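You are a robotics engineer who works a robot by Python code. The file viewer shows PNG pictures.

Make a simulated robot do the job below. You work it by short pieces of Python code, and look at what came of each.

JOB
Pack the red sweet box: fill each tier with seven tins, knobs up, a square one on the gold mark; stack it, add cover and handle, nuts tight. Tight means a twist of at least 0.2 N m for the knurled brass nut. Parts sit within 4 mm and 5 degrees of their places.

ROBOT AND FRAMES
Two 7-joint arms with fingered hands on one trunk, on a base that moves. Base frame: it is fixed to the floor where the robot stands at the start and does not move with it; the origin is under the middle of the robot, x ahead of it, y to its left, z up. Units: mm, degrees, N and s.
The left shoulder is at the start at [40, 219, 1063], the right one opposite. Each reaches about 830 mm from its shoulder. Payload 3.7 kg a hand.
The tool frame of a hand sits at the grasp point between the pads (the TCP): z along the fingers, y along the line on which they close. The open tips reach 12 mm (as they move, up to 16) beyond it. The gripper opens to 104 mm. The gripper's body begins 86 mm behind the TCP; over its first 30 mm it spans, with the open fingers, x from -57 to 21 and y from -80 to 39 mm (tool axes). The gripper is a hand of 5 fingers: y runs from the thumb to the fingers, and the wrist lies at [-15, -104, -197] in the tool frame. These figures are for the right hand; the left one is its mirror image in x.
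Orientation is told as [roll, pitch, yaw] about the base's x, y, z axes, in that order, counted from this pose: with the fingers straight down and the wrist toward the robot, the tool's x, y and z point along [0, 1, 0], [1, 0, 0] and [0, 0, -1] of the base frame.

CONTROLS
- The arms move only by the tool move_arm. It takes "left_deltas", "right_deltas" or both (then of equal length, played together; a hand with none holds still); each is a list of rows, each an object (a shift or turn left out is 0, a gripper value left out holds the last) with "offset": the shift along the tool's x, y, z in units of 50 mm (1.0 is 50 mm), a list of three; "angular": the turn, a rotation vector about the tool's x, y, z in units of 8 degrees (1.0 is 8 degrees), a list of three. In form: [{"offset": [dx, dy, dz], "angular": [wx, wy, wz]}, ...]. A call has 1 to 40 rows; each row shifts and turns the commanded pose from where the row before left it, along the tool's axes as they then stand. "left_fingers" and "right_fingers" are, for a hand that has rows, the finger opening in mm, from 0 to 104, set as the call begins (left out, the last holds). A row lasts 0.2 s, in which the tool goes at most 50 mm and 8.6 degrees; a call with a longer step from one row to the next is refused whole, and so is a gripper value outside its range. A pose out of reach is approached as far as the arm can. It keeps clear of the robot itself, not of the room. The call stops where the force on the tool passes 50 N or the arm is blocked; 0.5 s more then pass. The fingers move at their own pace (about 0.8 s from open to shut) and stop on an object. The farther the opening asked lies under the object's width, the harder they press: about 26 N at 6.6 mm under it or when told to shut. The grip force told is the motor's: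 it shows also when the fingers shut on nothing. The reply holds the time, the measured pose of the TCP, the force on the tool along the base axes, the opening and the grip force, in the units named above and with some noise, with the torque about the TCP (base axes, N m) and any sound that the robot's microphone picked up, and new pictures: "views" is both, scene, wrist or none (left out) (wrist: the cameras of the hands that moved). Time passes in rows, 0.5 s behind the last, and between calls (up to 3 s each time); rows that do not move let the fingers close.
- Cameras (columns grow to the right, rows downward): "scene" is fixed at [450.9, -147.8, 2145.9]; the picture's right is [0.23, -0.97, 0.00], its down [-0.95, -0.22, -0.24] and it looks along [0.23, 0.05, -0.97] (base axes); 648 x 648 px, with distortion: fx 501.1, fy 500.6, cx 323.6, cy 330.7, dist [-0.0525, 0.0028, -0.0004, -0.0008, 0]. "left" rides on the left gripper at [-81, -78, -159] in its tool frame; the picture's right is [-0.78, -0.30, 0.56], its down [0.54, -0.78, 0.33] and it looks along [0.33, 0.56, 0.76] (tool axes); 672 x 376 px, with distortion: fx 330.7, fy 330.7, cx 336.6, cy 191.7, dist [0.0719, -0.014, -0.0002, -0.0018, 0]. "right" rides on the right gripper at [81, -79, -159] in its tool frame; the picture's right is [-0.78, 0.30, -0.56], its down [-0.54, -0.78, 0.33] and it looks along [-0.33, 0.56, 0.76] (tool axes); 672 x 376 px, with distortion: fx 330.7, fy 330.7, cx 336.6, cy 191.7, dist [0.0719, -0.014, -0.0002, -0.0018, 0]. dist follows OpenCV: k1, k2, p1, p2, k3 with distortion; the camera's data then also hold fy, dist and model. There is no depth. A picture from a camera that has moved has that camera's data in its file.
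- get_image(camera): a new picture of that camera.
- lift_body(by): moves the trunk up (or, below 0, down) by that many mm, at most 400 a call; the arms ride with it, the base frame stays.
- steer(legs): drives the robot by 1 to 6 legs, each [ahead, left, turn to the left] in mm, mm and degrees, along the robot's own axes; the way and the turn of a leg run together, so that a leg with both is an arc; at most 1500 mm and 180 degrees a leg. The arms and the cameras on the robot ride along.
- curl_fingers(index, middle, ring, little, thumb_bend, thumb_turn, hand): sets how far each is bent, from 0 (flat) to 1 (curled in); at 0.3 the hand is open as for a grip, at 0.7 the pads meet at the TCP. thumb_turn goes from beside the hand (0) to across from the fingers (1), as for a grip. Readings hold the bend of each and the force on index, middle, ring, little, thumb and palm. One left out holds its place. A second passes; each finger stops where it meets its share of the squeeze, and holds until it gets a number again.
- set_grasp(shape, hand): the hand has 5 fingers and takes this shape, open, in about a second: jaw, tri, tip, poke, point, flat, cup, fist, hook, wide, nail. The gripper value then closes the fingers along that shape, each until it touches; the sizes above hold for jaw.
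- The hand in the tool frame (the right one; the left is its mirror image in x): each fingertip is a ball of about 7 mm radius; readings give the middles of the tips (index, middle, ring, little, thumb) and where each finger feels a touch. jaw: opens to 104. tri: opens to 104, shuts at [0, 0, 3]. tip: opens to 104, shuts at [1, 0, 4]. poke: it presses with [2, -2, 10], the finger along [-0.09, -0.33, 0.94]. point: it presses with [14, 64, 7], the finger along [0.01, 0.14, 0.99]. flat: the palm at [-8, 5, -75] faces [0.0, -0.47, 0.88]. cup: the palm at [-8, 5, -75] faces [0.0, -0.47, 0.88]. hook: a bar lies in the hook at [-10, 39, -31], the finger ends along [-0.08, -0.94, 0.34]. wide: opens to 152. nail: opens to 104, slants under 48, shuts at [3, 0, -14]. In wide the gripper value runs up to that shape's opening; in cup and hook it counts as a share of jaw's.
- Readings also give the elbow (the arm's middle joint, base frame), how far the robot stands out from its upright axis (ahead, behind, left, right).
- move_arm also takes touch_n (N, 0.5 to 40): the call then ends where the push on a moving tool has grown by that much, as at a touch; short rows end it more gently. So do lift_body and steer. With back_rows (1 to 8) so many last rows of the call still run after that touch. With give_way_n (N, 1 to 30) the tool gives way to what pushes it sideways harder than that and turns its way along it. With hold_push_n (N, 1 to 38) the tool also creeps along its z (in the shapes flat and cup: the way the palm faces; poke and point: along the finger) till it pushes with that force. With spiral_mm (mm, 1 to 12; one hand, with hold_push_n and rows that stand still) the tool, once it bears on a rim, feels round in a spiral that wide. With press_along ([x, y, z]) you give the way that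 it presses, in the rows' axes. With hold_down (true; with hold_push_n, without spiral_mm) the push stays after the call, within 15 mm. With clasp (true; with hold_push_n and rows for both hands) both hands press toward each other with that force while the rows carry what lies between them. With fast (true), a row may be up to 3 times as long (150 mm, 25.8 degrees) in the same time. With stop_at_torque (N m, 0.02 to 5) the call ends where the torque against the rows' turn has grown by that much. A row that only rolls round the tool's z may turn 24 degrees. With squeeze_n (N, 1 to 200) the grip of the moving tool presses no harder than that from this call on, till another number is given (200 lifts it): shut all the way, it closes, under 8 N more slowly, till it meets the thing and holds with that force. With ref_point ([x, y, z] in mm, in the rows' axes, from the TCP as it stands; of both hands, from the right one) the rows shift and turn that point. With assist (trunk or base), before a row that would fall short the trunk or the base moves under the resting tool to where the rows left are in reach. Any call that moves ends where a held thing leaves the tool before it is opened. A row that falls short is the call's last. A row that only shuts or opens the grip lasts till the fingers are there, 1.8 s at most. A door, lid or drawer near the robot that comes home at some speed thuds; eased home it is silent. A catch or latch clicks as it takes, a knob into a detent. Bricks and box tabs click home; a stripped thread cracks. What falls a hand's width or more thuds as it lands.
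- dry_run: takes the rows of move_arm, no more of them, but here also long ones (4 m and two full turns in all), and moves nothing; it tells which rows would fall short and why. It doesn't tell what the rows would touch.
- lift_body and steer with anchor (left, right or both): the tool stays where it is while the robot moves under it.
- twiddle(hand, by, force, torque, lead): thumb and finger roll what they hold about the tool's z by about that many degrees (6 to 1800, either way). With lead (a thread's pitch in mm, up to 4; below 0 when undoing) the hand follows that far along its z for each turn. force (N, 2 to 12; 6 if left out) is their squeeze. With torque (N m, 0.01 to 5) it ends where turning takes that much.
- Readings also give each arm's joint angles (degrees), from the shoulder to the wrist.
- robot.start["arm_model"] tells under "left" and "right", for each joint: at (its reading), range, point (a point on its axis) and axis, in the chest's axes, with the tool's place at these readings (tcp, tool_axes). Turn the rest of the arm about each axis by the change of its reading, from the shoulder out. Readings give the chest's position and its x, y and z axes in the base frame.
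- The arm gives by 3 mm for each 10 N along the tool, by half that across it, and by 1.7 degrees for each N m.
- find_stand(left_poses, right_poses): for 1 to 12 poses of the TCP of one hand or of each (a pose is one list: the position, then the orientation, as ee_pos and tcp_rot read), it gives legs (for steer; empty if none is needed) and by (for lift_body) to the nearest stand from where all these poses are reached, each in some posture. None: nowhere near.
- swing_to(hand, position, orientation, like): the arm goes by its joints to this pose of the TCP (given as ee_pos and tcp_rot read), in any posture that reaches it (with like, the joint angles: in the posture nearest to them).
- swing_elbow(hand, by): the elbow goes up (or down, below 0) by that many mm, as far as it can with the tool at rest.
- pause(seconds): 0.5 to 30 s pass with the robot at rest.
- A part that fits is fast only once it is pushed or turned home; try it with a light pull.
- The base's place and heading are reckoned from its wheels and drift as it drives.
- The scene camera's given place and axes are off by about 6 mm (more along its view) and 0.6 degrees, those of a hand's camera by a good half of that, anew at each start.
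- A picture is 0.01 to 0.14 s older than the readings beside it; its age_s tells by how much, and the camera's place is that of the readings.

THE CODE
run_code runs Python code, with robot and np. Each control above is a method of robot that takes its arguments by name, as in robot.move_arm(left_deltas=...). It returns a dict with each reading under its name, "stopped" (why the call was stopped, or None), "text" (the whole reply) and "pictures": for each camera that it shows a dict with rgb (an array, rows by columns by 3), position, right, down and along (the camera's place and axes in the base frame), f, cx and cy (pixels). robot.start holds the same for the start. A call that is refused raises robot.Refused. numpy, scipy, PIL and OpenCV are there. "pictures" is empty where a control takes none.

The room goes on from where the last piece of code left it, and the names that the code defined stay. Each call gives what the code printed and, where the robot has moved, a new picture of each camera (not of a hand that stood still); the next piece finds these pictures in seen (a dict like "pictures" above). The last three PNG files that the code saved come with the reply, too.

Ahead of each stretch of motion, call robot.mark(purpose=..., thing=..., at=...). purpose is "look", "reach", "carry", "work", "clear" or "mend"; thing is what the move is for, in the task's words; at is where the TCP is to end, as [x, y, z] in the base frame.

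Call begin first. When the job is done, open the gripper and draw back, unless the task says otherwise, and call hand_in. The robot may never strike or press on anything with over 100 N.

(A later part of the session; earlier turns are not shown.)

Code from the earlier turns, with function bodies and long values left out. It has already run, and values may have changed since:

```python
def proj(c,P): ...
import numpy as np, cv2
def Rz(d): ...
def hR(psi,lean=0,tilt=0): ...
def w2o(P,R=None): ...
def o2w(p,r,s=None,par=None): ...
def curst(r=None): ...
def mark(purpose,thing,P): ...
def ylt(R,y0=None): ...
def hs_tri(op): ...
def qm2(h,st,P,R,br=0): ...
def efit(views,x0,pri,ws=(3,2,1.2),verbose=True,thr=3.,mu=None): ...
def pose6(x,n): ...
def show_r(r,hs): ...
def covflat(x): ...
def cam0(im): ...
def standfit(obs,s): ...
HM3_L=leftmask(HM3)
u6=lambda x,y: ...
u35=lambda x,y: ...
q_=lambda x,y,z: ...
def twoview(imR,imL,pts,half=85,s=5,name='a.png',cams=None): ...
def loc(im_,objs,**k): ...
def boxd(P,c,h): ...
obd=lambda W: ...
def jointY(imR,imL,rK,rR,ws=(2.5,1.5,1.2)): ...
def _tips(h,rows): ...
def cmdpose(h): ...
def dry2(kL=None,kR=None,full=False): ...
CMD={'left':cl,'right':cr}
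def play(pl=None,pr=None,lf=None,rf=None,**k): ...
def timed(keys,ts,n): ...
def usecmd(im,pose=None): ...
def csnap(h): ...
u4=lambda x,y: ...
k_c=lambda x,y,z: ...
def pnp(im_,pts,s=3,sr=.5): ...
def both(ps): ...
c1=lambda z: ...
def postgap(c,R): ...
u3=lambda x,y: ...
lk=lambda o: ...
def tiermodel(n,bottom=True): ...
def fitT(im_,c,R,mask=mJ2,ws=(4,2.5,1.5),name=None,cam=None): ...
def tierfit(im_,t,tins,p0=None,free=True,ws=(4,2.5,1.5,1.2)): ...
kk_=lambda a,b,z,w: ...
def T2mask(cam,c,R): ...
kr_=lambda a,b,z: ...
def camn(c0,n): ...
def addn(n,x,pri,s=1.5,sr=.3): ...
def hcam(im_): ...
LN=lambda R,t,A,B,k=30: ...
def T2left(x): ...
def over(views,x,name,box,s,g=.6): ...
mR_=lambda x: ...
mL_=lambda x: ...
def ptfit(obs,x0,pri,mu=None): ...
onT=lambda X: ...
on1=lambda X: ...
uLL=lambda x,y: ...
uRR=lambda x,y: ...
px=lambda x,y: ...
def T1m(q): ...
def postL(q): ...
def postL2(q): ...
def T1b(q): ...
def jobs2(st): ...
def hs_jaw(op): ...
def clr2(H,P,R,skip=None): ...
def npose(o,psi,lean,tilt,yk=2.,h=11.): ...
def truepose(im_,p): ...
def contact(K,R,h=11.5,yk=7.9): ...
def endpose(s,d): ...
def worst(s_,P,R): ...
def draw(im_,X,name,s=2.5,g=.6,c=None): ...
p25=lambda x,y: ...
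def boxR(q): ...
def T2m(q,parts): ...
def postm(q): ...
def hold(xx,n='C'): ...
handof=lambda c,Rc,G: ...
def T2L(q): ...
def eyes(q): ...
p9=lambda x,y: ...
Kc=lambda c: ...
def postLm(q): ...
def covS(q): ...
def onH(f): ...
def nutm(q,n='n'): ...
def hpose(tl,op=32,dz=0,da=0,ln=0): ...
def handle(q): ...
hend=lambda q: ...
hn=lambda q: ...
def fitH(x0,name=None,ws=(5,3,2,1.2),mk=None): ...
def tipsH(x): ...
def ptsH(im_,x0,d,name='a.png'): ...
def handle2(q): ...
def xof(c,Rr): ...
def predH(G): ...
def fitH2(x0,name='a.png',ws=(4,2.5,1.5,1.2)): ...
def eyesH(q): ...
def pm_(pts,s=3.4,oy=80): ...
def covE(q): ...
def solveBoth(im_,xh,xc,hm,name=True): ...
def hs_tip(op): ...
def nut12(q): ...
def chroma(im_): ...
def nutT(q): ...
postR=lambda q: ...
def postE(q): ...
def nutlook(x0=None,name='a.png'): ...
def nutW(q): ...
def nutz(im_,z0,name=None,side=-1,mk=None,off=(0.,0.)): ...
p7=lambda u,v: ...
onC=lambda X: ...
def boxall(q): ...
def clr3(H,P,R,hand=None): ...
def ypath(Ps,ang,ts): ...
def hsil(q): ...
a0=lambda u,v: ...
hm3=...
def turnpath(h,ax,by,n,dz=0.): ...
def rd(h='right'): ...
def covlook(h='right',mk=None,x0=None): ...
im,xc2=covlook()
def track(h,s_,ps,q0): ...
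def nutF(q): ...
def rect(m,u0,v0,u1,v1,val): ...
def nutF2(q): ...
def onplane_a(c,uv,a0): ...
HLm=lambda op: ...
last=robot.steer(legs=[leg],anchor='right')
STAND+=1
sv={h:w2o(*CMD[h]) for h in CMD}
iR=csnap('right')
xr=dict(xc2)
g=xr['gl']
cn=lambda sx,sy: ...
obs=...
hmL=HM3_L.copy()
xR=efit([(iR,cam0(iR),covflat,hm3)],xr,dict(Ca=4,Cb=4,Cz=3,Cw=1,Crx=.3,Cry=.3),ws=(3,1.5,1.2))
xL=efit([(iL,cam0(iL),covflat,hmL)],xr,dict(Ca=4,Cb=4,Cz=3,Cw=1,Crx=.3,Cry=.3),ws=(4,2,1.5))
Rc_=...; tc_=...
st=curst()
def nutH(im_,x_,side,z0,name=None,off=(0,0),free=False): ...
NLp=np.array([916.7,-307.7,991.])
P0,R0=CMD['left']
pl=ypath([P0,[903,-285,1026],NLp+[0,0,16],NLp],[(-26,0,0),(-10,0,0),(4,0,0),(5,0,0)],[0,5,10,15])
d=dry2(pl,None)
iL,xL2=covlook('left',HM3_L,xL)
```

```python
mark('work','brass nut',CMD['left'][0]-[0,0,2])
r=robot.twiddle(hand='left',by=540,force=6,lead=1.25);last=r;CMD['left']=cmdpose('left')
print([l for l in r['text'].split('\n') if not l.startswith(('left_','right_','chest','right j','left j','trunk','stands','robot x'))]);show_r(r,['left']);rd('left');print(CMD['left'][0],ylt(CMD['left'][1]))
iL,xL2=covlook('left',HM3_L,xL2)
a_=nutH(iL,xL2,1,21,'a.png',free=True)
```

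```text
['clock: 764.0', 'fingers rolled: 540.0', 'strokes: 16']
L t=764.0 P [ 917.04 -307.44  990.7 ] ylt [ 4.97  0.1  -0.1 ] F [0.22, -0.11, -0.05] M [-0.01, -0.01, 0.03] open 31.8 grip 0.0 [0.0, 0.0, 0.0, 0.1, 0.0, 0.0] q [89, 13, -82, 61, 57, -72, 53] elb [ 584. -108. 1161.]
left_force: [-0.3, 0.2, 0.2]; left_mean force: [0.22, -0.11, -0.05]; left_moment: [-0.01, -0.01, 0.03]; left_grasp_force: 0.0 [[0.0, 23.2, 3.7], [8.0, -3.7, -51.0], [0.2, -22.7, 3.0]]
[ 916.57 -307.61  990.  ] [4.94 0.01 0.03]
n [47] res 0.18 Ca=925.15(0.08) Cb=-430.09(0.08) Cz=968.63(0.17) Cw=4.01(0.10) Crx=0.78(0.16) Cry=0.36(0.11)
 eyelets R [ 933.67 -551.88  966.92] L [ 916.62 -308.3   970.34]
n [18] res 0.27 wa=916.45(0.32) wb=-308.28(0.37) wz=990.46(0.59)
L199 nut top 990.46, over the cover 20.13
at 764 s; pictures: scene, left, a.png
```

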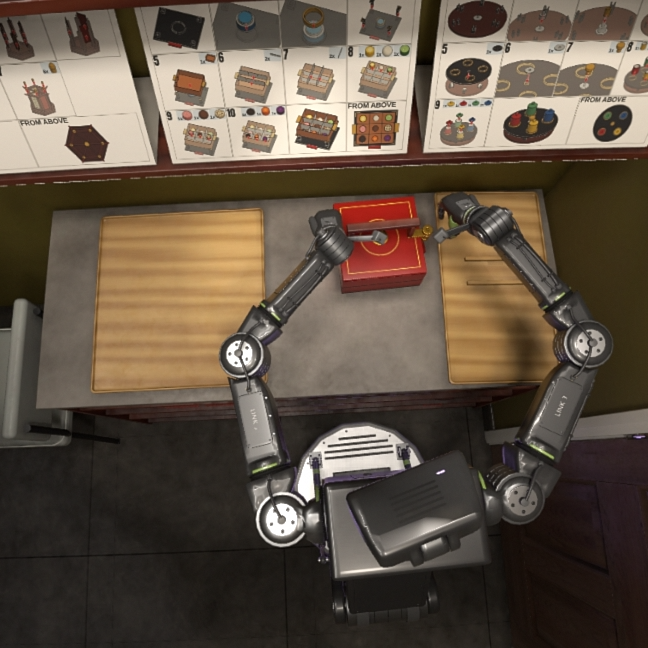

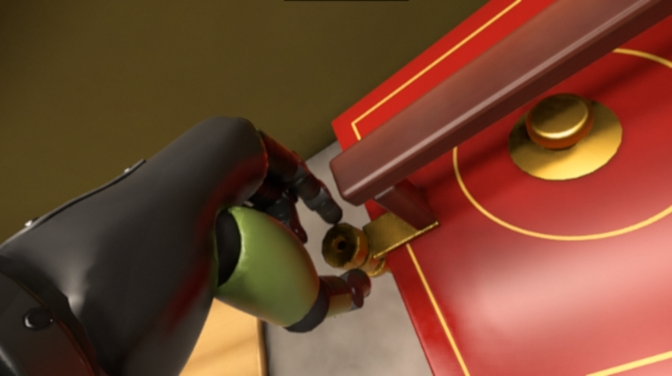

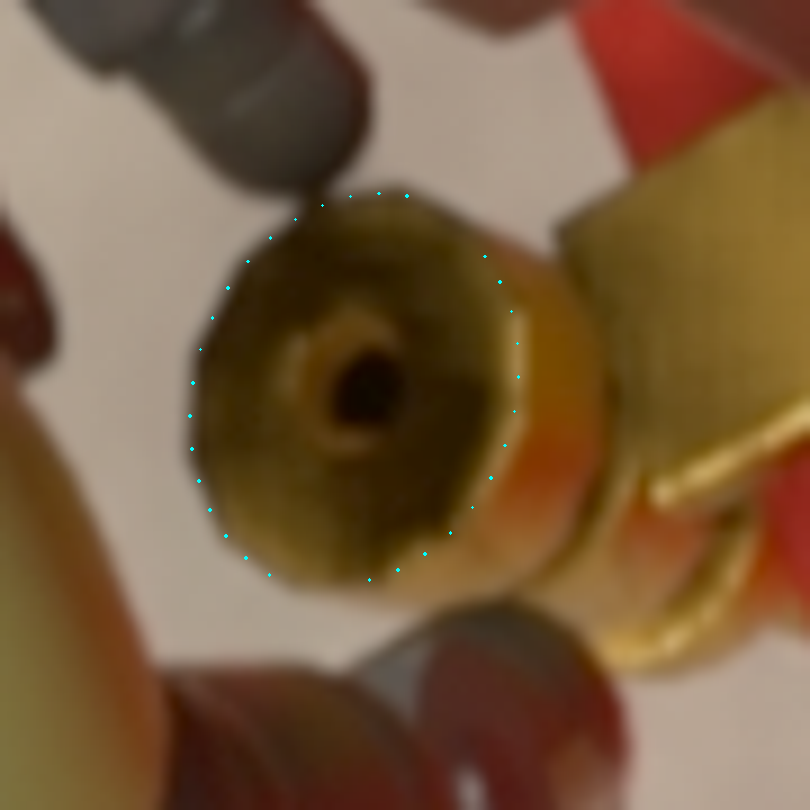

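```python
r=robot.twiddle(hand='left',by=240,force=6,lead=1.5);last=r;CMD['left']=cmdpose('left')
print([l for l in r['text'].split('\n') if not l.startswith(('left_','right_','chest','right j','left j','trunk','stands','robot x'))]);show_r(r,['left']);rd('left');print(CMD['left'][0],ylt(CMD['left'][1]))
iL,xL2=covlook('left',HM3_L,xL2)
a_=nutH(iL,xL2,1,19,'a.png',free=True)
iR,xR2=covlook('right',hm3,xR)
```

```text
['clock: 782.9', 'fingers rolled: 240.0', 'strokes: 8']
L t=782.9 P [ 916.47 -307.27  988.9 ] ylt [ 4.97  0.1  -0.1 ] F [-0.14, -0.09, 0.24] M [-0.01, 0.03, 0.03] open 31.3 grip 0.0 [0.0, 0.0, 0.0, 0.1, 0.1, 0.1] q [89, 13, -82, 61, 57, -72, 53] elb [ 582. -110. 1160.]
left_force: [-0.1, 0.6, 0.3]; left_mean force: [-0.14, -0.09, 0.24]; left_moment: [-0.01, 0.03, 0.03]; left_grasp_force: 0.0 [[-1.4, 24.0, 3.5], [7.5, -2.7, -47.1], [1.6, -24.0, 2.9]]
[ 916.51 -307.65  989.  ] [4.95 0.01 0.03]
n [49] res 0.19 Ca=925.22(0.07) Cb=-429.65(0.08) Cz=967.87(0.17) Cw=3.85(0.10) Crx=0.33(0.16) Cry=0.11(0.11)
 eyelets R [ 933.43 -551.47  967.17] L [ 917.02 -307.83  968.58]
n [18] res 0.22 wa=916.87(0.32) wb=-307.78(0.37) wz=989.06(0.59)
L200 nut top 989.06, over the cover 20.48
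n [40] res 0.08 Ca=925.20(0.11) Cb=-428.34(0.08) Cz=968.08(0.26) Cw=3.86(0.08) Crx=0.34(0.32) Cry=0.10(0.45)
 eyelets R [ 933.42 -550.16  967.35] L [ 916.99 -306.52  968.81]
at 783 s; pictures: scene, a.png
```

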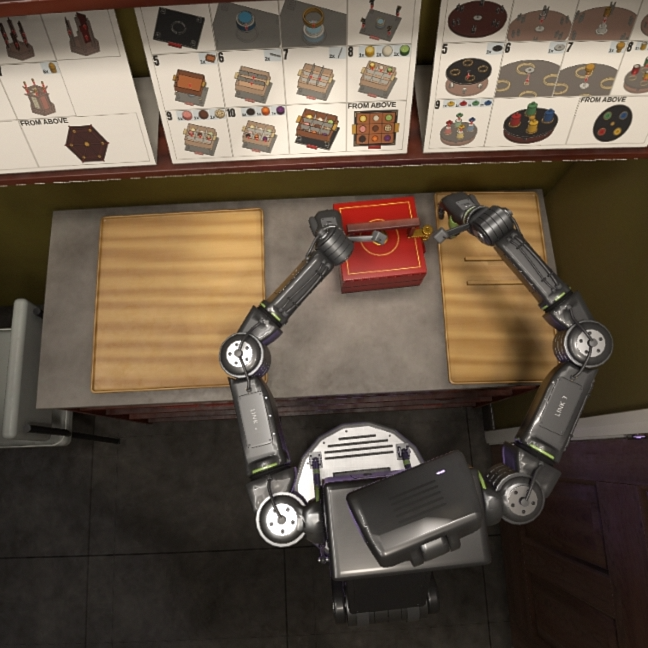

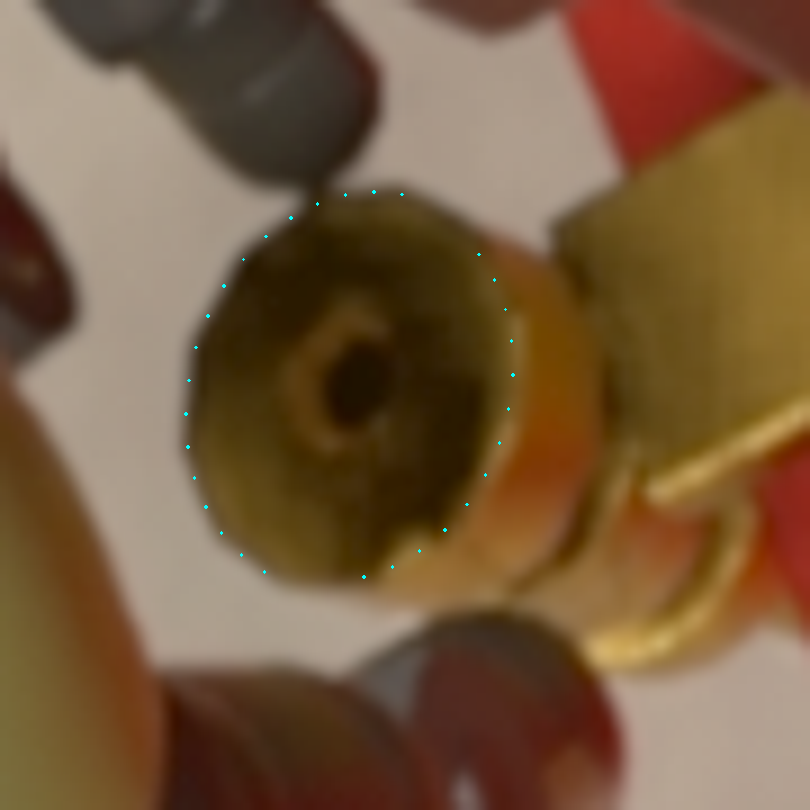

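```python
def back(h,ax,psi,z,op=36):
    P,R=CMD[h];p0=ylt(R)[0];n=max(3,int(np.ceil(abs(psi-p0)/7.)));u=np.linspace(0,1,n+1);u=.75*u+.25*(1-np.cos(np.pi*u))/2
    T=np.array([ax[0],ax[1],z]);ps=[(P,R)]+[(P+(T-P)*f,hR(p0+(psi-p0)*f)) for f in u]
    d=dry2(*((ps,None) if h=='left' else (None,ps)));assert d.startswith('every row'),d
    return play(**({'pl':ps,'lf':op} if h=='left' else {'pr':ps,'rf':op}))
def stroke(h,ax,by,sq_,tq,n=12,dz=-.2):
    ps=[CMD[h]]+turnpath(h,np.array([ax[0],ax[1],0]),by,n,dz=dz)
    d=dry2(*((ps,None) if h=='left' else (None,ps)));assert d.startswith('every row'),d
    r=play(**({'pl':ps,'lf':0} if h=='left' else {'pr':ps,'rf':0}),squeeze_n=sq_,stop_at_torque=tq);rd(h);return r
axL=np.array([916.8,-307.8])
r=back('left',axL,38,987.3)
r=stroke('left',axL,-60,12,.2)
iL,xL2=covlook('left',HM3_L,xL2)
a_=nutH(iL,xL2,1,20,'a.png',free=True)
```

```text
L t=784.8 P [ 917.83 -308.3   984.9 ] ylt [38.17 -0.    0.1 ] F [0.5, -0.4, 0.9] M [-0.02, 0.04, -0.01] open 35.2 grip 0.0 [0.0, 0.0, 0.0, 0.0, 0.0, 0.0] q [90, 1, -85, 47, 50, -88, 80] elb [ 593. -175. 1169.]
    left meas-cmd [ 1.03 -0.5  -2.4 ] cmd-goal [0. 0. 0.]
L t=788.7 P [ 916.46 -306.95  986.1 ] ylt [-22.13   0.2   -0.2 ] F [1.3, 1.5, 0.0] M [0.02, 0.01, 0.05] open 21.2 grip 12.3 [11.2, 0.1, 0.0, 0.0, 10.5, 0.0] q [87, 17, -78, 59, 70, -62, 18] elb [ 582.  -88. 1149.]
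    left meas-cmd [-0.34  0.85 -1.  ] cmd-goal [0. 0. 0.]
left_force: [1.3, 1.5, 0.0]; left_moment: [0.02, 0.01, 0.05]; left_grasp_force: 12.3; left_touch: [[0.0, 13.2, 3.5], -, -, -, [-0.9, -12.5, 3.5]] [[-0.3, 16.9, 3.7], [7.9, -3.2, -59.0], [-0.6, -17.5, 2.8]]
n [59] res 0.10 Ca=924.96(0.06) Cb=-429.55(0.06) Cz=968.59(0.16) Cw=4.17(0.06) Crx=0.32(0.21) Cry=0.35(0.21)
 eyelets R [ 933.82 -551.33  967.85] L [ 916.09 -307.78  969.34]
n [18] res 0.33 wa=916.37(0.44) wb=-308.23(0.22) wz=989.85(0.59)
L202 nut top 989.85, over the cover 20.52
at 789 s; pictures: scene, left, a.png
```

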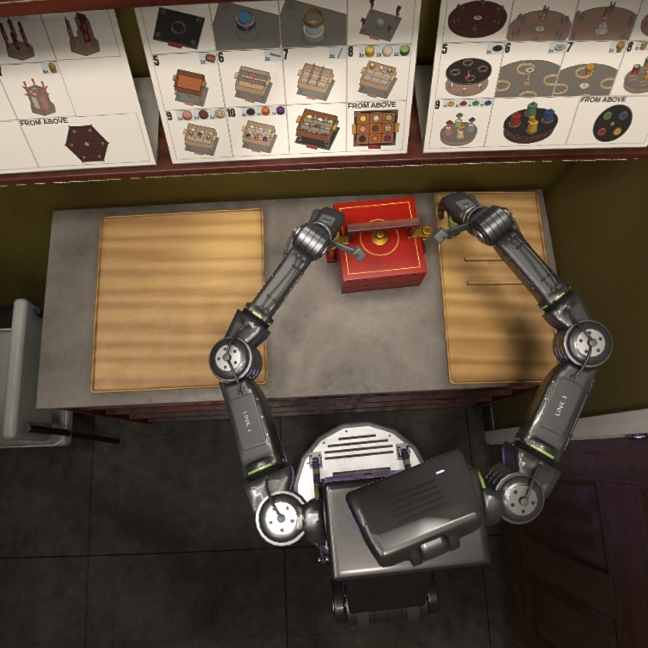

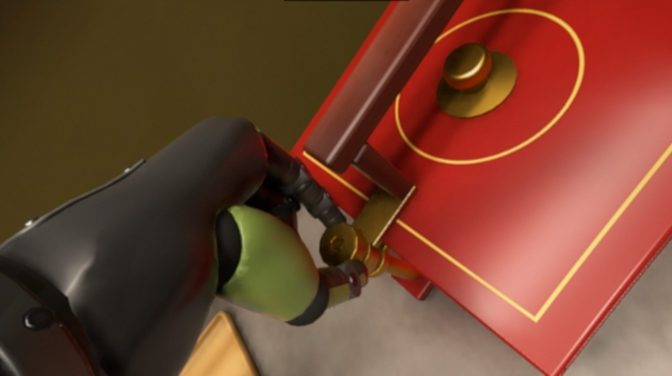

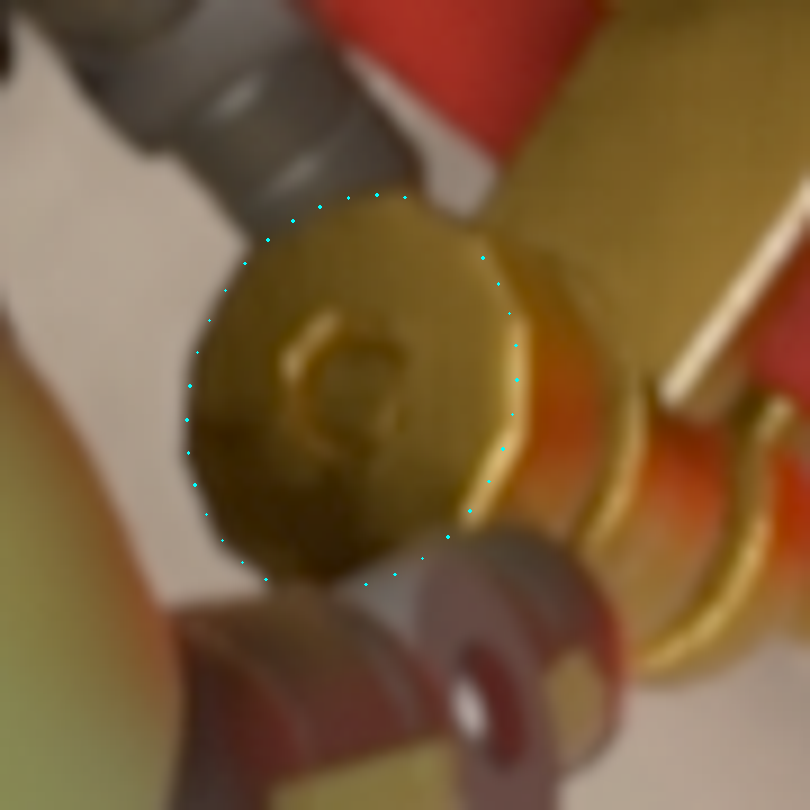

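```python
axL=np.array([916.7,-307.7]);zL=987.6
for k in range(4):
    r=back('left',axL,35,zL)
    r=stroke('left',axL,-57,12,.16,n=10);zL-=.2
    if r['stopped'] or abs(r['left_moment'][2])>.13 or np.linalg.norm(r['left_force'])>6: break
iL,xL2=covlook('left',HM3_L,xL2)
a_=nutH(iL,xL2,1,20,'a.png',free=True)
```

```text
L t=792.1 P [ 917.13 -308.19  986.9 ] ylt [34.87  0.2   0.1 ] F [-0.1, 0.3, 0.3] M [-0.02, -0.01, 0.0] open 36.7 grip 0.0 [0.0, 0.1, 0.0, 0.0, 0.0, 0.0] q [91, 3, -86, 49, 52, -86, 78] elb [ 593. -169. 1166.]
    left meas-cmd [ 0.43 -0.49 -0.7 ] cmd-goal [0. 0. 0.]
L t=796.0 P [ 916.9  -307.92  987.1 ] ylt [-21.73  -0.    -0.3 ] F [0.3, 2.1, 0.0] M [-0.02, -0.02, 0.05] open 21.5 grip 11.4 [10.3, 0.1, 0.0, 0.0, 10.3, 0.0] q [87, 17, -78, 59, 70, -62, 18] elb [ 581.  -89. 1149.]
    left meas-cmd [ 0.2  -0.22 -0.3 ] cmd-goal [0. 0. 0.]
left_force: [0.3, 2.1, 0.0]; left_moment: [-0.02, -0.02, 0.05]; left_grasp_force: 11.4; left_touch: [[-1.0, 13.6, 3.8], -, -, -, [-0.5, -11.8, 2.7]] [[-0.3, 17.3, 4.4], [9.3, -3.6, -59.3], [0.0, -18.1, 3.5]]
L t=799.7 P [ 916.66 -308.37  988.2 ] ylt [34.87 -0.1   0.1 ] F [0.3, 0.0, 0.4] M [-0.03, 0.01, 0.02] open 36.4 grip 0.0 [0.0, 0.1, 0.0, 0.0, 0.0, 0.0] q [91, 3, -86, 50, 52, -86, 79] elb [ 595. -169. 1170.]
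    left meas-cmd [-0.04 -0.67  0.8 ] cmd-goal [0. 0. 0.]
L t=803.2 P [ 917.96 -307.5   987.3 ] ylt [-22.23  -0.2    0.  ] F [-0.6, -1.1, -0.3] M [-0.01, 0.02, 0.0] open 22.4 grip 4.9 [4.1, 0.0, 0.1, 0.0, 5.1, 0.0] q [87, 17, -78, 58, 71, -62, 17] elb [ 580.  -92. 1149.]
    left meas-cmd [1.26 0.2  0.1 ] cmd-goal [0. 0. 0.]
left_force: [-0.6, -1.1, -0.3]; left_moment: [-0.01, 0.02, 0.0]; left_grasp_force: 4.9; left_touch: [[-0.6, 13.3, 4.1], -, -, -, [-1.4, -13.0, 2.8]] [[-0.1, 18.1, 3.7], [8.3, -2.8, -57.9], [-0.6, -18.6, 2.6]]
L t=806.2 P [ 916.08 -308.93  986.6 ] ylt [34.97 -0.1  -0.1 ] F [0.3, -0.8, 0.2] M [-0.03, 0.04, 0.01] open 35.8 grip 0.0 [0.0, 0.0, 0.1, 0.0, 0.1, 0.0] q [92, 3, -88, 50, 54, -85, 79] elb [ 591. -166. 1171.]
    left meas-cmd [-0.62 -1.23 -0.6 ] cmd-goal [0. 0. 0.]
L t=809.7 P [ 916.8  -306.84  986.5 ] ylt [-21.73  -0.1    0.1 ] F [-0.6, -0.1, 0.0] M [0.02, 0.01, 0.06] open 20.9 grip 5.6 [4.2, 0.0, 0.1, 0.0, 5.1, 0.2] q [87, 17, -79, 58, 71, -62, 18] elb [ 582.  -90. 1152.]
    left meas-cmd [ 0.1   0.86 -0.5 ] cmd-goal [0. 0. 0.]
left_force: [-0.6, -0.1, 0.0]; left_moment: [0.02, 0.01, 0.06]; left_grasp_force: 5.6; left_touch: [[0.9, 13.2, 4.1], -, -, -, [-1.3, -13.2, 2.2]] [[-0.5, 17.2, 3.6], [9.2, -3.0, -58.2], [0.2, -18.1, 3.0]]
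L t=812.8 P [ 916.49 -307.9   987.6 ] ylt [35.17 -0.    0.1 ] F [0.5, 0.1, 0.5] M [0.02, 0.02, -0.04] open 35.2 grip 0.1 [0.0, 0.1, 0.0, 0.0, 0.0, 0.0] q [91, 3, -86, 50, 52, -86, 79] elb [ 595. -168. 1171.]
    left meas-cmd [-0.21 -0.2   0.6 ] cmd-goal [0. 0. 0.]
L t=816.2 P [ 917.8  -307.35  988.2 ] ylt [-21.83  -0.1    0.3 ] F [-1.5, 0.1, -1.1] M [0.0, 0.02, 0.05] open 22.6 grip 11.6 [9.0, 0.0, 0.1, 0.0, 10.7, 0.0] q [88, 17, -80, 58, 73, -61, 18] elb [ 582.  -91. 1157.]
    left meas-cmd [1.1  0.35 1.4 ] cmd-goal [0. 0. 0.]
left_force: [-1.5, 0.1, -1.1]; left_moment: [0.0, 0.02, 0.05]; left_grasp_force: 11.6; left_touch: [[-0.3, 13.4, 3.5], -, -, -, [-1.9, -12.5, 3.6]] [[-0.8, 17.5, 3.6], [7.9, -1.6, -58.7], [-0.3, -17.0, 2.4]]
n [74] res 0.23 Ca=924.06(0.06) Cb=-429.56(0.06) Cz=967.32(0.15) Cw=3.92(0.06) Crx=0.78(0.15) Cry=-0.94(0.12)
 eyelets R [ 932.42 -551.37  965.81] L [ 915.7  -307.76  968.84]
n [18] res 0.38 wa=916.16(0.44) wb=-308.41(0.21) wz=988.64(0.59)
L203 nut top 988.64, over the cover 19.80
at 816 s; pictures: scene, a.png
```

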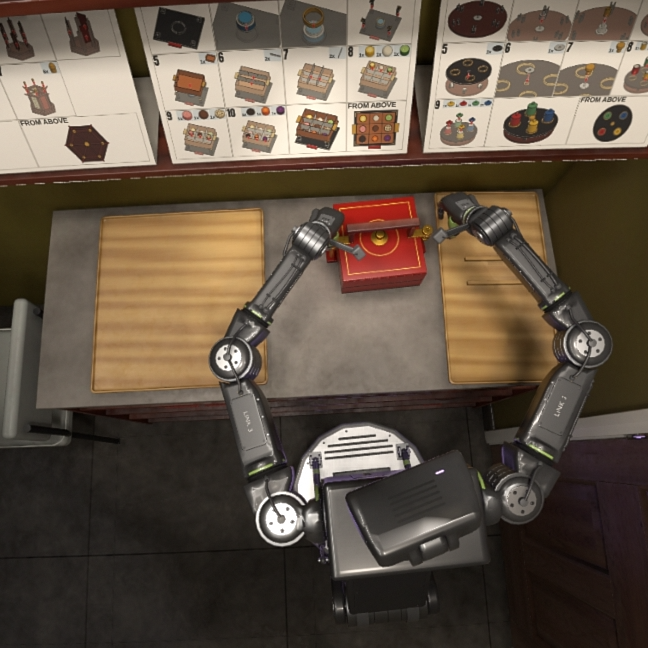

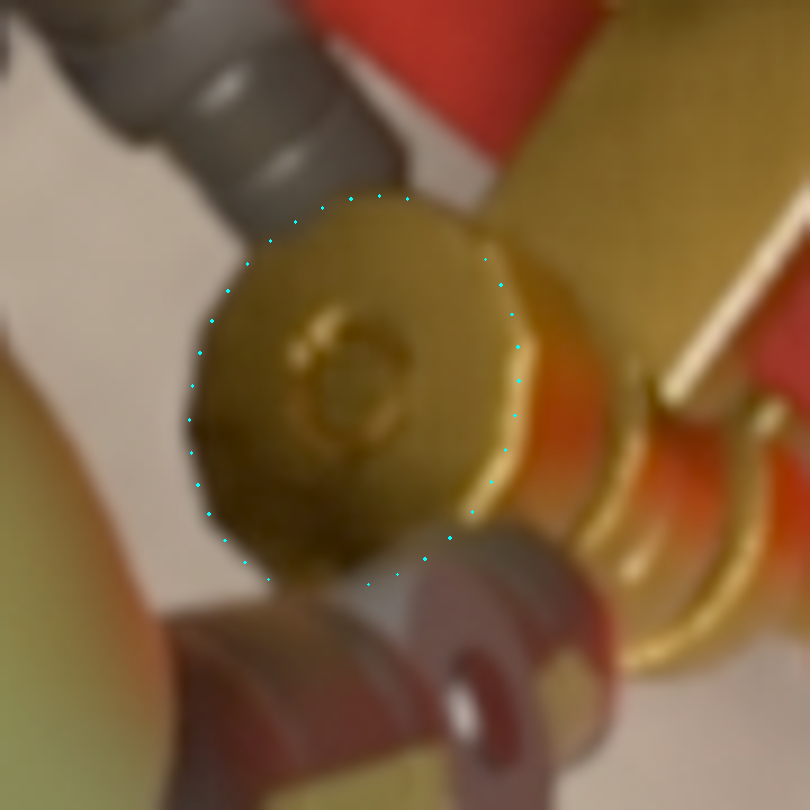

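```python
def covfit2(im_,x0,mk,pr=dict(Ca=3,Cb=3,Cz=2,Cw=1,Crx=1,Cry=1)):
    return efit([(im_,cam0(im_),covflat,mk)],dict(x0),pr,ws=(2.5,1.5,1.2))
mL22=HM3_L|(cv2.fillPoly(np.zeros((376,672),np.uint8),[np.array([(290,165),(385,-5),(470,-5),(400,100),(392,150),(425,195),(380,260),(300,260)])],1)>0)
x0=dict(xL);x0.update(Crx=0,Cry=0)
xa=covfit2(iL,x0,mL22)
over([(iL,cam0(iL),covflat,None)],xa,'a.png',[np.array([280,0,672,376])],2.6,g=.7)
iR=csnap('right');xb=covfit2(iR,x0,hm3)
over([(iR,cam0(iR),covflat,None)],xb,'b.png',[np.array([0,0,340,376])],2.6,g=.7)
```

```text
n [51] res 0.10 Ca=923.97(0.06) Cb=-429.56(0.07) Cz=967.13(0.19) Cw=3.91(0.06) Crx=0.58(0.23) Cry=-0.13(0.25)
n [40] res 0.15 Ca=925.01(0.12) Cb=-429.26(0.08) Cz=967.52(0.27) Cw=3.97(0.08) Crx=0.11(0.31) Cry=-0.23(0.50)
at 816 s; pictures: a.png, b.png
```

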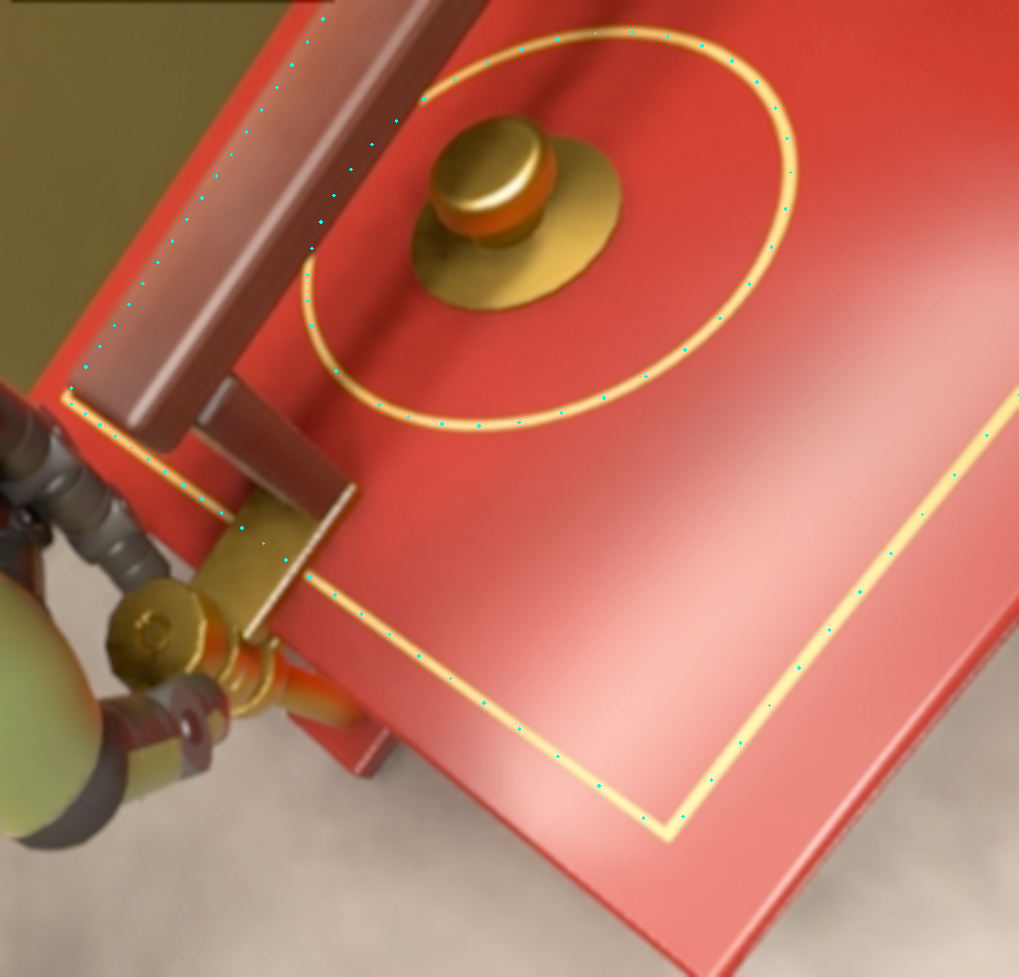

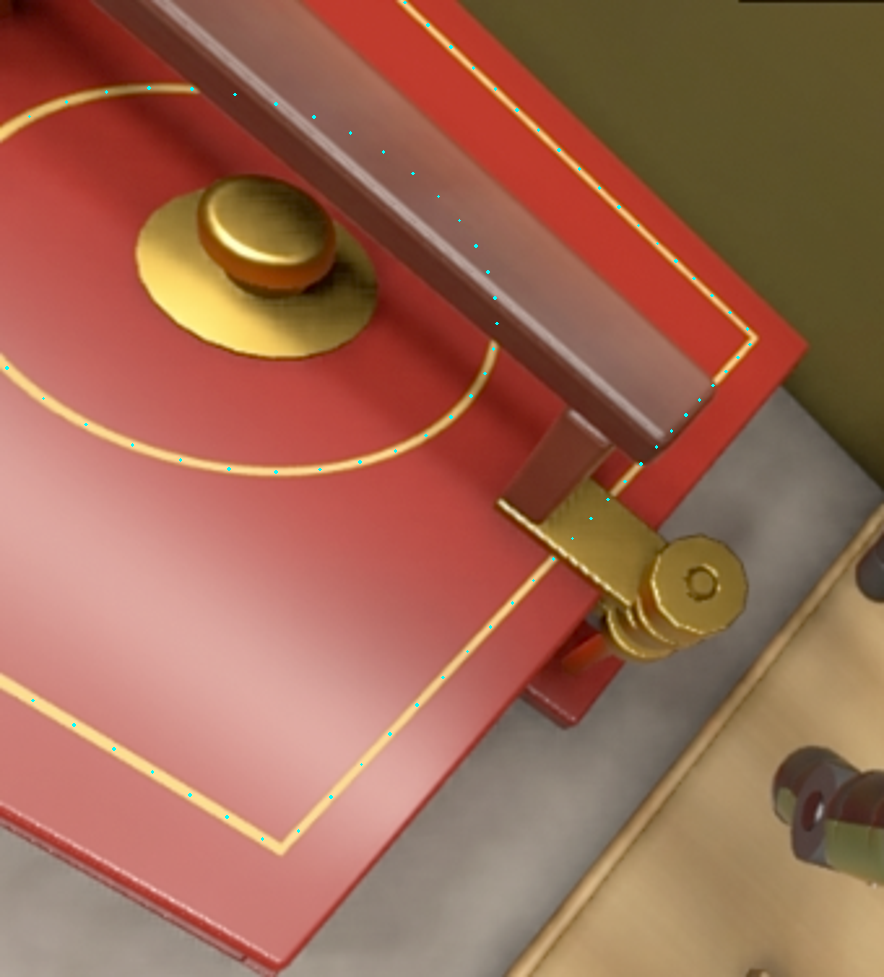

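```python
axL=np.array([916.4,-307.7]);zL=986.9
for k in range(3):
    r=back('left',axL,35,zL)
    r=stroke('left',axL,-57,12,.16,n=10);zL-=.15
    if r['stopped'] or abs(r['left_moment'][2])>.11 or np.linalg.norm(r['left_force'])>6: break
iL=csnap('left');xa=covfit2(iL,xa,mL22)
a_=nutH(iL,xa,1,20,'a.png',free=True)
iR=csnap('right');xb=covfit2(iR,xb,hm3)
```

```text
L t=819.3 P [ 917.27 -307.71  987.2 ] ylt [35.37 -0.1   0.  ] F [-0.3, 0.0, 0.2] M [0.02, 0.03, -0.01] open 38.2 grip 0.1 [0.0, 0.0, 0.1, 0.0, 0.1, 0.0] q [92, 3, -87, 49, 53, -86, 79] elb [ 592. -167. 1170.]
    left meas-cmd [ 0.87 -0.01  0.3 ] cmd-goal [0. 0. 0.]
L t=822.9 P [ 918.13 -307.65  986.7 ] ylt [-21.83  -0.1    0.1 ] F [-1.9, 0.9, 0.9] M [0.01, -0.01, 0.03] open 21.7 grip 4.8 [4.3, 0.0, 0.0, 0.1, 6.0, 0.0] q [87, 17, -79, 58, 72, -62, 18] elb [ 585.  -92. 1151.]
    left meas-cmd [1.73 0.05 0.  ] cmd-goal [0. 0. 0.]
left_force: [-1.9, 0.9, 0.9]; left_moment: [0.01, -0.01, 0.03]; left_grasp_force: 4.8; left_touch: [[-0.2, 13.5, 3.8], -, -, -, [-1.1, -12.4, 2.8]] [[-0.6, 18.1, 4.2], [8.1, -2.6, -58.4], [-0.8, -18.1, 3.0]]
L t=826.1 P [ 917.01 -308.26  987.8 ] ylt [35.37  0.1   0.1 ] F [0.7, -0.4, 0.3] M [-0.03, -0.01, 0.02] open 36.4 grip 0.1 [0.0, 0.1, 0.0, 0.0, 0.0, 0.0] q [92, 3, -88, 49, 54, -86, 79] elb [ 595. -169. 1172.]
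    left meas-cmd [ 0.61 -0.56  1.05] cmd-goal [0. 0. 0.]
L t=829.6 P [ 915.72 -308.4   986.6 ] ylt [-21.83  -0.2   -0.  ] F [-1.2, 0.1, 0.4] M [0.01, 0.01, 0.03] open 22.1 grip 5.6 [4.6, 0.1, 0.0, 0.1, 5.2, 0.0] q [88, 17, -80, 59, 72, -62, 18] elb [ 580.  -91. 1152.]
    left meas-cmd [-0.68 -0.7   0.05] cmd-goal [0. 0. 0.]
left_force: [-1.2, 0.1, 0.4]; left_moment: [0.01, 0.01, 0.03]; left_grasp_force: 5.6; left_touch: [[-0.3, 13.0, 4.3], -, -, -, [-0.8, -12.6, 3.2]] [[0.7, 17.7, 3.4], [8.2, -3.8, -58.1], [-0.5, -18.1, 2.5]]
L t=832.8 P [ 917.74 -308.27  987.5 ] ylt [35.57 -0.1   0.3 ] F [0.7, -0.2, 0.2] M [-0.01, 0.01, 0.01] open 35.8 grip 0.1 [0.0, 0.0, 0.0, 0.0, 0.1, 0.0] q [91, 3, -86, 49, 52, -86, 79] elb [ 594. -171. 1173.]
    left meas-cmd [ 1.34 -0.57  0.9 ] cmd-goal [0. 0. 0.]
L t=836.1 P [ 916.79 -307.57  987.6 ] ylt [-21.43   0.    -0.1 ] F [-1.1, 0.4, -0.1] M [0.03, 0.01, 0.06] open 22.6 grip 5.6 [4.3, 0.1, 0.2, 0.0, 5.6, 0.1] q [88, 17, -80, 59, 72, -61, 19] elb [ 580.  -89. 1157.]
    left meas-cmd [0.39 0.13 1.2 ] cmd-goal [0. 0. 0.]
left_force: [-1.1, 0.4, -0.1]; left_moment: [0.03, 0.01, 0.06]; left_grasp_force: 5.6; left_touch: [[0.9, 13.1, 4.4], -, -, -, [-1.4, -12.0, 3.2]] [[-0.4, 17.9, 3.8], [7.7, -2.1, -56.7], [-0.8, -17.3, 3.3]]
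n [53] res 0.08 Ca=922.65(0.06) Cb=-429.55(0.07) Cz=966.71(0.17) Cw=3.67(0.06) Crx=0.46(0.22) Cry=0.24(0.23)
n [17] res 0.33 wa=915.16(0.44) wb=-308.29(0.22) wz=988.88(0.59)
L205 nut top 988.88, over the cover 21.17
n [41] res 0.15 Ca=925.13(0.11) Cb=-429.60(0.08) Cz=967.42(0.27) Cw=4.02(0.08) Crx=-0.01(0.31) Cry=-0.21(0.52)
at 836 s; pictures: scene, a.png
```

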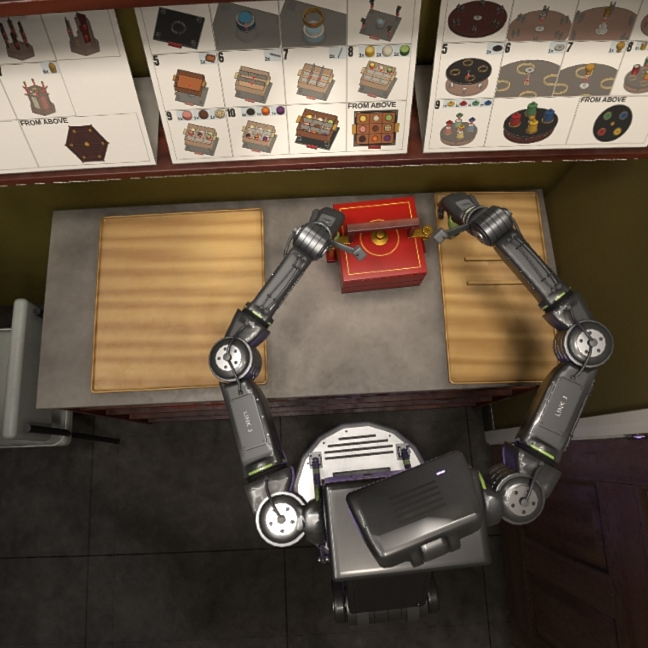

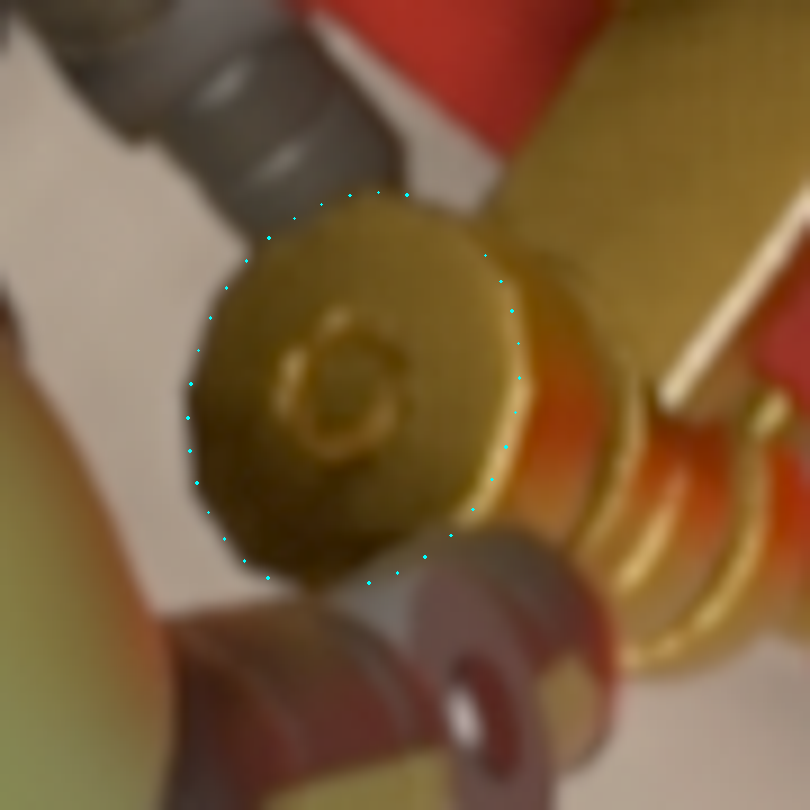

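```python
P0,R0=CMD['left'];Hh=np.array([916.4,-303,1014.])
pl=[(P0,R0)]+ypath([P0,P0+[0,1,12],Hh],[(-22,0,0),(-10,0,0),(10,0,0)],[0,3,7])
HLt=lambda op:hs_tri(op)*[-1,1,1,1]
print([min(clr3(HLm(38),P,R).values()) for P,R in pl],clr3(HLt(104),Hh,hR(10)),clr3(HLm(104),Hh,hR(10)))
d=dry2(pl,None);assert d.startswith('every row'),d
r=play(pl=pl,lf=40)
last=robot.set_grasp(shape='tri',hand='left');show_r(last,['left']);print(last['left_fingertips'])
```

```text
[8.0, 8.0, 10.0, 14.0, 14.5, 15.9, 18.5, 21.3, 22.6] {'post': 47.1, 'room': 88.4, 'box': 38.2, 'handle': 42.9} {'post': 35.4, 'room': 88.4, 'box': 38.2, 'handle': 38.9}
L t=838.9 P [ 916.94 -301.78 1015.  ] ylt [10.37  0.3   0.  ] F [0.3, 0.3, -0.2] M [-0.02, 0.01, 0.0] open 40.9 grip 0.0 [0.0, 0.0, 0.1, 0.1, 0.0, 0.1] q [94, 12, -86, 59, 60, -75, 57] elb [ 585. -116. 1183.]
    left meas-cmd [0.54 1.22 1.  ] cmd-goal [0. 0. 0.]
L t=839.8 P [ 916.97 -301.68 1014.9 ] ylt [10.27  0.2  -0.  ] F [-0.5, -0.2, 0.5] M [-0.01, 0.02, 0.0] open 95.2 grip 0.1 [0.0, 0.0, 0.0, 0.0, 0.0, 0.0] q [94, 12, -86, 59, 60, -75, 57] elb [ 585. -116. 1183.]
[[-8.2, 58.0, 3.1], [9.7, 51.8, 4.3], [24.4, -6.4, -54.9], [35.6, -7.6, -61.3], [-0.2, -58.1, 1.9]]
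at 840 s; pictures: scene, left
```

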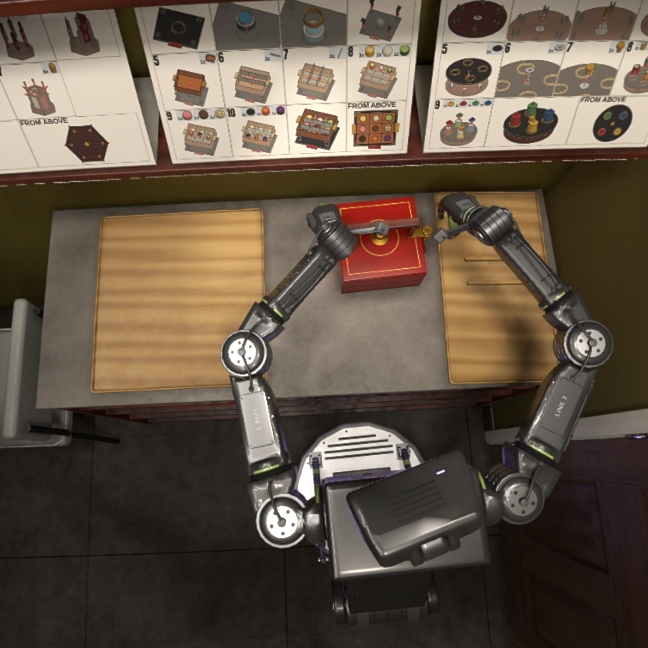

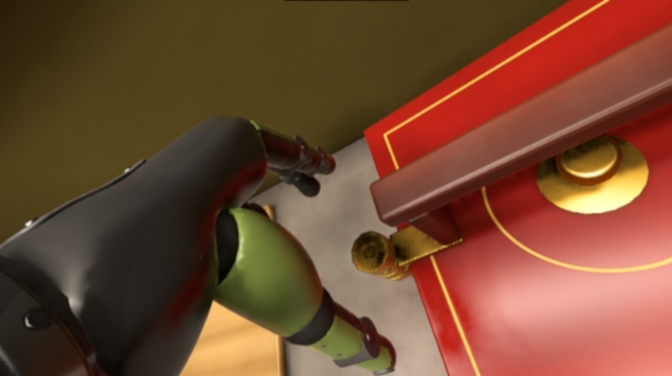

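```python
iL=csnap('left')
mL10=HM3_L|(cv2.fillPoly(np.zeros((376,672),np.uint8),[np.array([(362,180),(672,15),(672,105),(470,205),(470,250),(400,290),(345,270)])],1)>0)
xa=covfit2(iL,x0,mL10);a_=nutH(iL,xa,1,20,'a.png',free=True)
axL=np.array([a_['wa'],a_['wb']]);print(axL)
```

```text
n [42] res 0.04 Ca=923.72(0.15) Cb=-430.24(0.12) Cz=967.35(0.50) Cw=3.90(0.10) Crx=-0.08(0.19) Cry=0.10(0.22)
n [18] res 0.25 wa=915.69(0.30) wb=-308.72(0.39) wz=989.03(0.71)
L207 nut top 989.03, over the cover 21.84
[ 915.69 -308.72]
at 840 s; pictures: a.png
```

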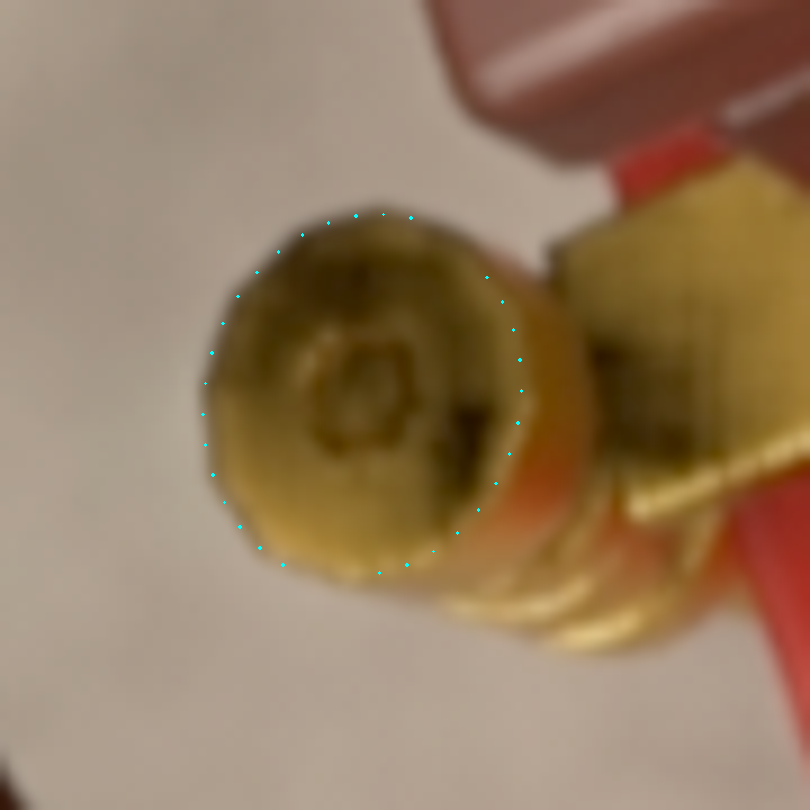

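```python
axL=np.array([916.0,-308.0]);offT=np.array([.3,-.8,0])
def gpose(ax,psi,z,off): R=hR(psi);return np.array([ax[0],ax[1],z])-R@off
P0,R0=CMD['left'];G=gpose(axL,32,986.6,offT)
pl=ypath([P0,G+[0,1,14],G],[(10,0,0),(26,0,0),(32,0,0)],[0,5,10])
print([min(clr3(HLt(max(38,104-18*i)),P,R).values()) for i,(P,R) in enumerate(pl)])
d=dry2(pl,None);assert d.startswith('every row'),d
r=play(pl=pl,lf=38);print(r['left_fingertips'])
r=play(pl=[CMD['left']]*5,lf=0,squeeze_n=20);rd('left')
```

```text
[38.2, 37.2, 33.5, 23.9, 17.0, 16.0, 15.2, 14.8, 12.8, 10.2, 9.2]
L t=842.5 P [ 916.78 -307.98  987.6 ] ylt [32.47  0.3  -0.  ] F [-0.4, 0.1, -0.8] M [-0.01, 0.02, -0.01] open 36.5 grip 0.1 [0.0, 0.1, 0.0, 0.0, 0.1, 0.0] q [92, 4, -88, 50, 54, -84, 77] elb [ 591. -162. 1172.]
    left meas-cmd [-0.06 -0.15  1.  ] cmd-goal [0. 0. 0.]
[[-8.7, 25.8, 4.6], [9.6, 25.7, 4.2], [24.4, -6.4, -54.9], [35.6, -7.6, -61.3], [0.4, -26.5, 2.9]]
L t=844.4 P [ 916.6  -307.52  987.4 ] ylt [32.47  0.3  -0.  ] F [-0.13, 0.25, 0.18] M [0.0, -0.03, -0.01] open 19.6 grip 17.2 [6.3, 8.1, 0.0, 0.0, 13.6, 0.0] q [92, 4, -88, 50, 54, -84, 77] elb [ 591. -162. 1172.]
    left meas-cmd [-0.23  0.32  0.8 ] cmd-goal [0. 0. 0.]
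left_force: [-0.2, 0.4, 0.2]; left_mean force: [-0.13, 0.25, 0.18]; left_moment: [0.0, -0.03, -0.01]; left_grasp_force: 17.2; left_touch: [[-7.3, 12.1, 2.7], [6.2, 11.6, 3.8], -, -, [-0.7, -12.8, 3.2]] [[-7.9, 16.4, 2.9], [8.4, 16.2, 4.2], [0.4, -17.1, 2.9]]
at 844 s; pictures: scene, left
```

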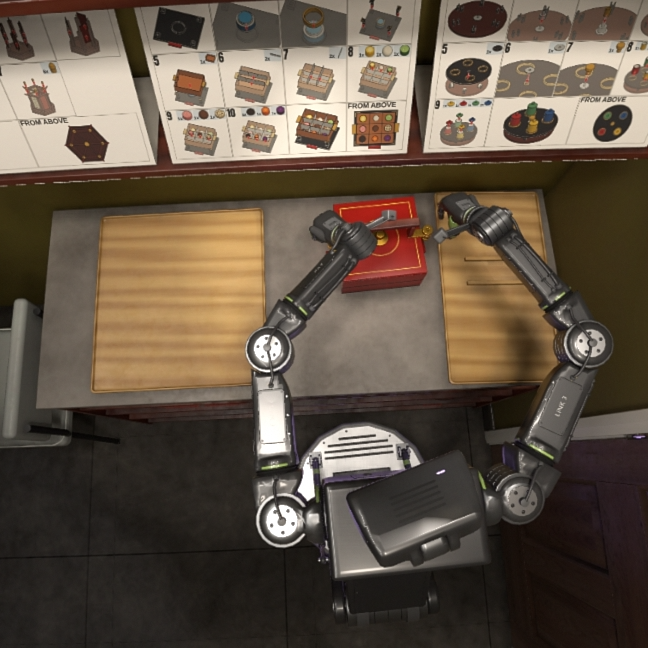

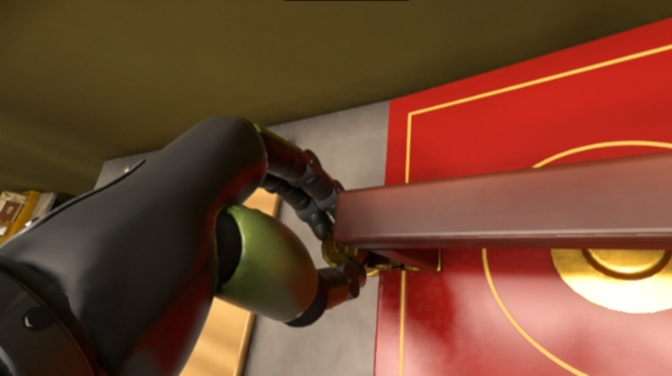

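```python
def ccen(h):
    T=np.array(last[h+'_fingertips'])[[0,1,4],:2];A=2*(T[1:]-T[0]);c=np.linalg.solve(A,(T[1:]**2).sum(1)-(T[0]**2).sum());P,R=CMD[h];return c,np.linalg.norm(T[0]-c),(P+R@[c[0],c[1],0])[:2]
def turn(h,ax,by,tq,n=14,dz=-.15,**k):
    ps=turnpath(h,np.array([ax[0],ax[1],0]),by,n,dz=dz)
    d=dry2(*((ps,None) if h=='left' else (None,ps)));assert d.startswith('every row'),d
    r=play(**({'pl':ps} if h=='left' else {'pr':ps}),stop_at_torque=tq,**k);rd(h);return r
print(ccen('left'));axL=ccen('left')[2]
r=turn('left',axL,-50,.25)
print(ccen('left'),ylt(CMD['left'][1]))
iL=csnap('left');xa=covfit2(iL,xa,mL22 if ylt(CMD['left'][1])[0]<-5 else mL10);a_=nutH(iL,xa,1,20,'a.png',free=True)
```

```text
(array([0.06, 0.59]), np.float64(17.696615112192248), array([ 917.31, -307.47]))
L t=847.6 P [ 918.22 -306.64  987.3 ] ylt [-17.93   0.2    0.3 ] F [-3.3, 0.5, -0.1] M [0.0, -0.01, 0.0] open 17.4 grip 20.1 [7.9, 9.0, 0.1, 0.1, 18.8, 0.1] q [88, 17, -81, 59, 70, -62, 24] elb [ 580.  -92. 1157.]
    left meas-cmd [1.49 0.7  0.85] cmd-goal [0. 0. 0.]
left_force: [-3.3, 0.5, -0.1]; left_moment: [0.0, -0.01, 0.0]; left_grasp_force: 20.1; left_touch: [[-6.8, 11.9, 3.8], [7.3, 11.0, 2.7], -, -, [-1.2, -12.1, 3.4]] [[-8.7, 16.0, 3.7], [9.7, 14.4, 3.2], [0.4, -17.1, 2.9]]
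(array([-0.79,  0.37]), np.float64(17.51438093412729), array([ 916.84, -308.2 ])) [-18.   0.   0.]
n [52] res 0.14 Ca=923.64(0.06) Cb=-429.76(0.07) Cz=966.79(0.16) Cw=4.04(0.06) Crx=0.04(0.22) Cry=-0.05(0.24)
n [17] res 0.42 wa=915.35(0.43) wb=-308.17(0.24) wz=988.24(0.60)
L208 nut top 988.24, over the cover 21.37
at 848 s; pictures: scene, left, a.png
```

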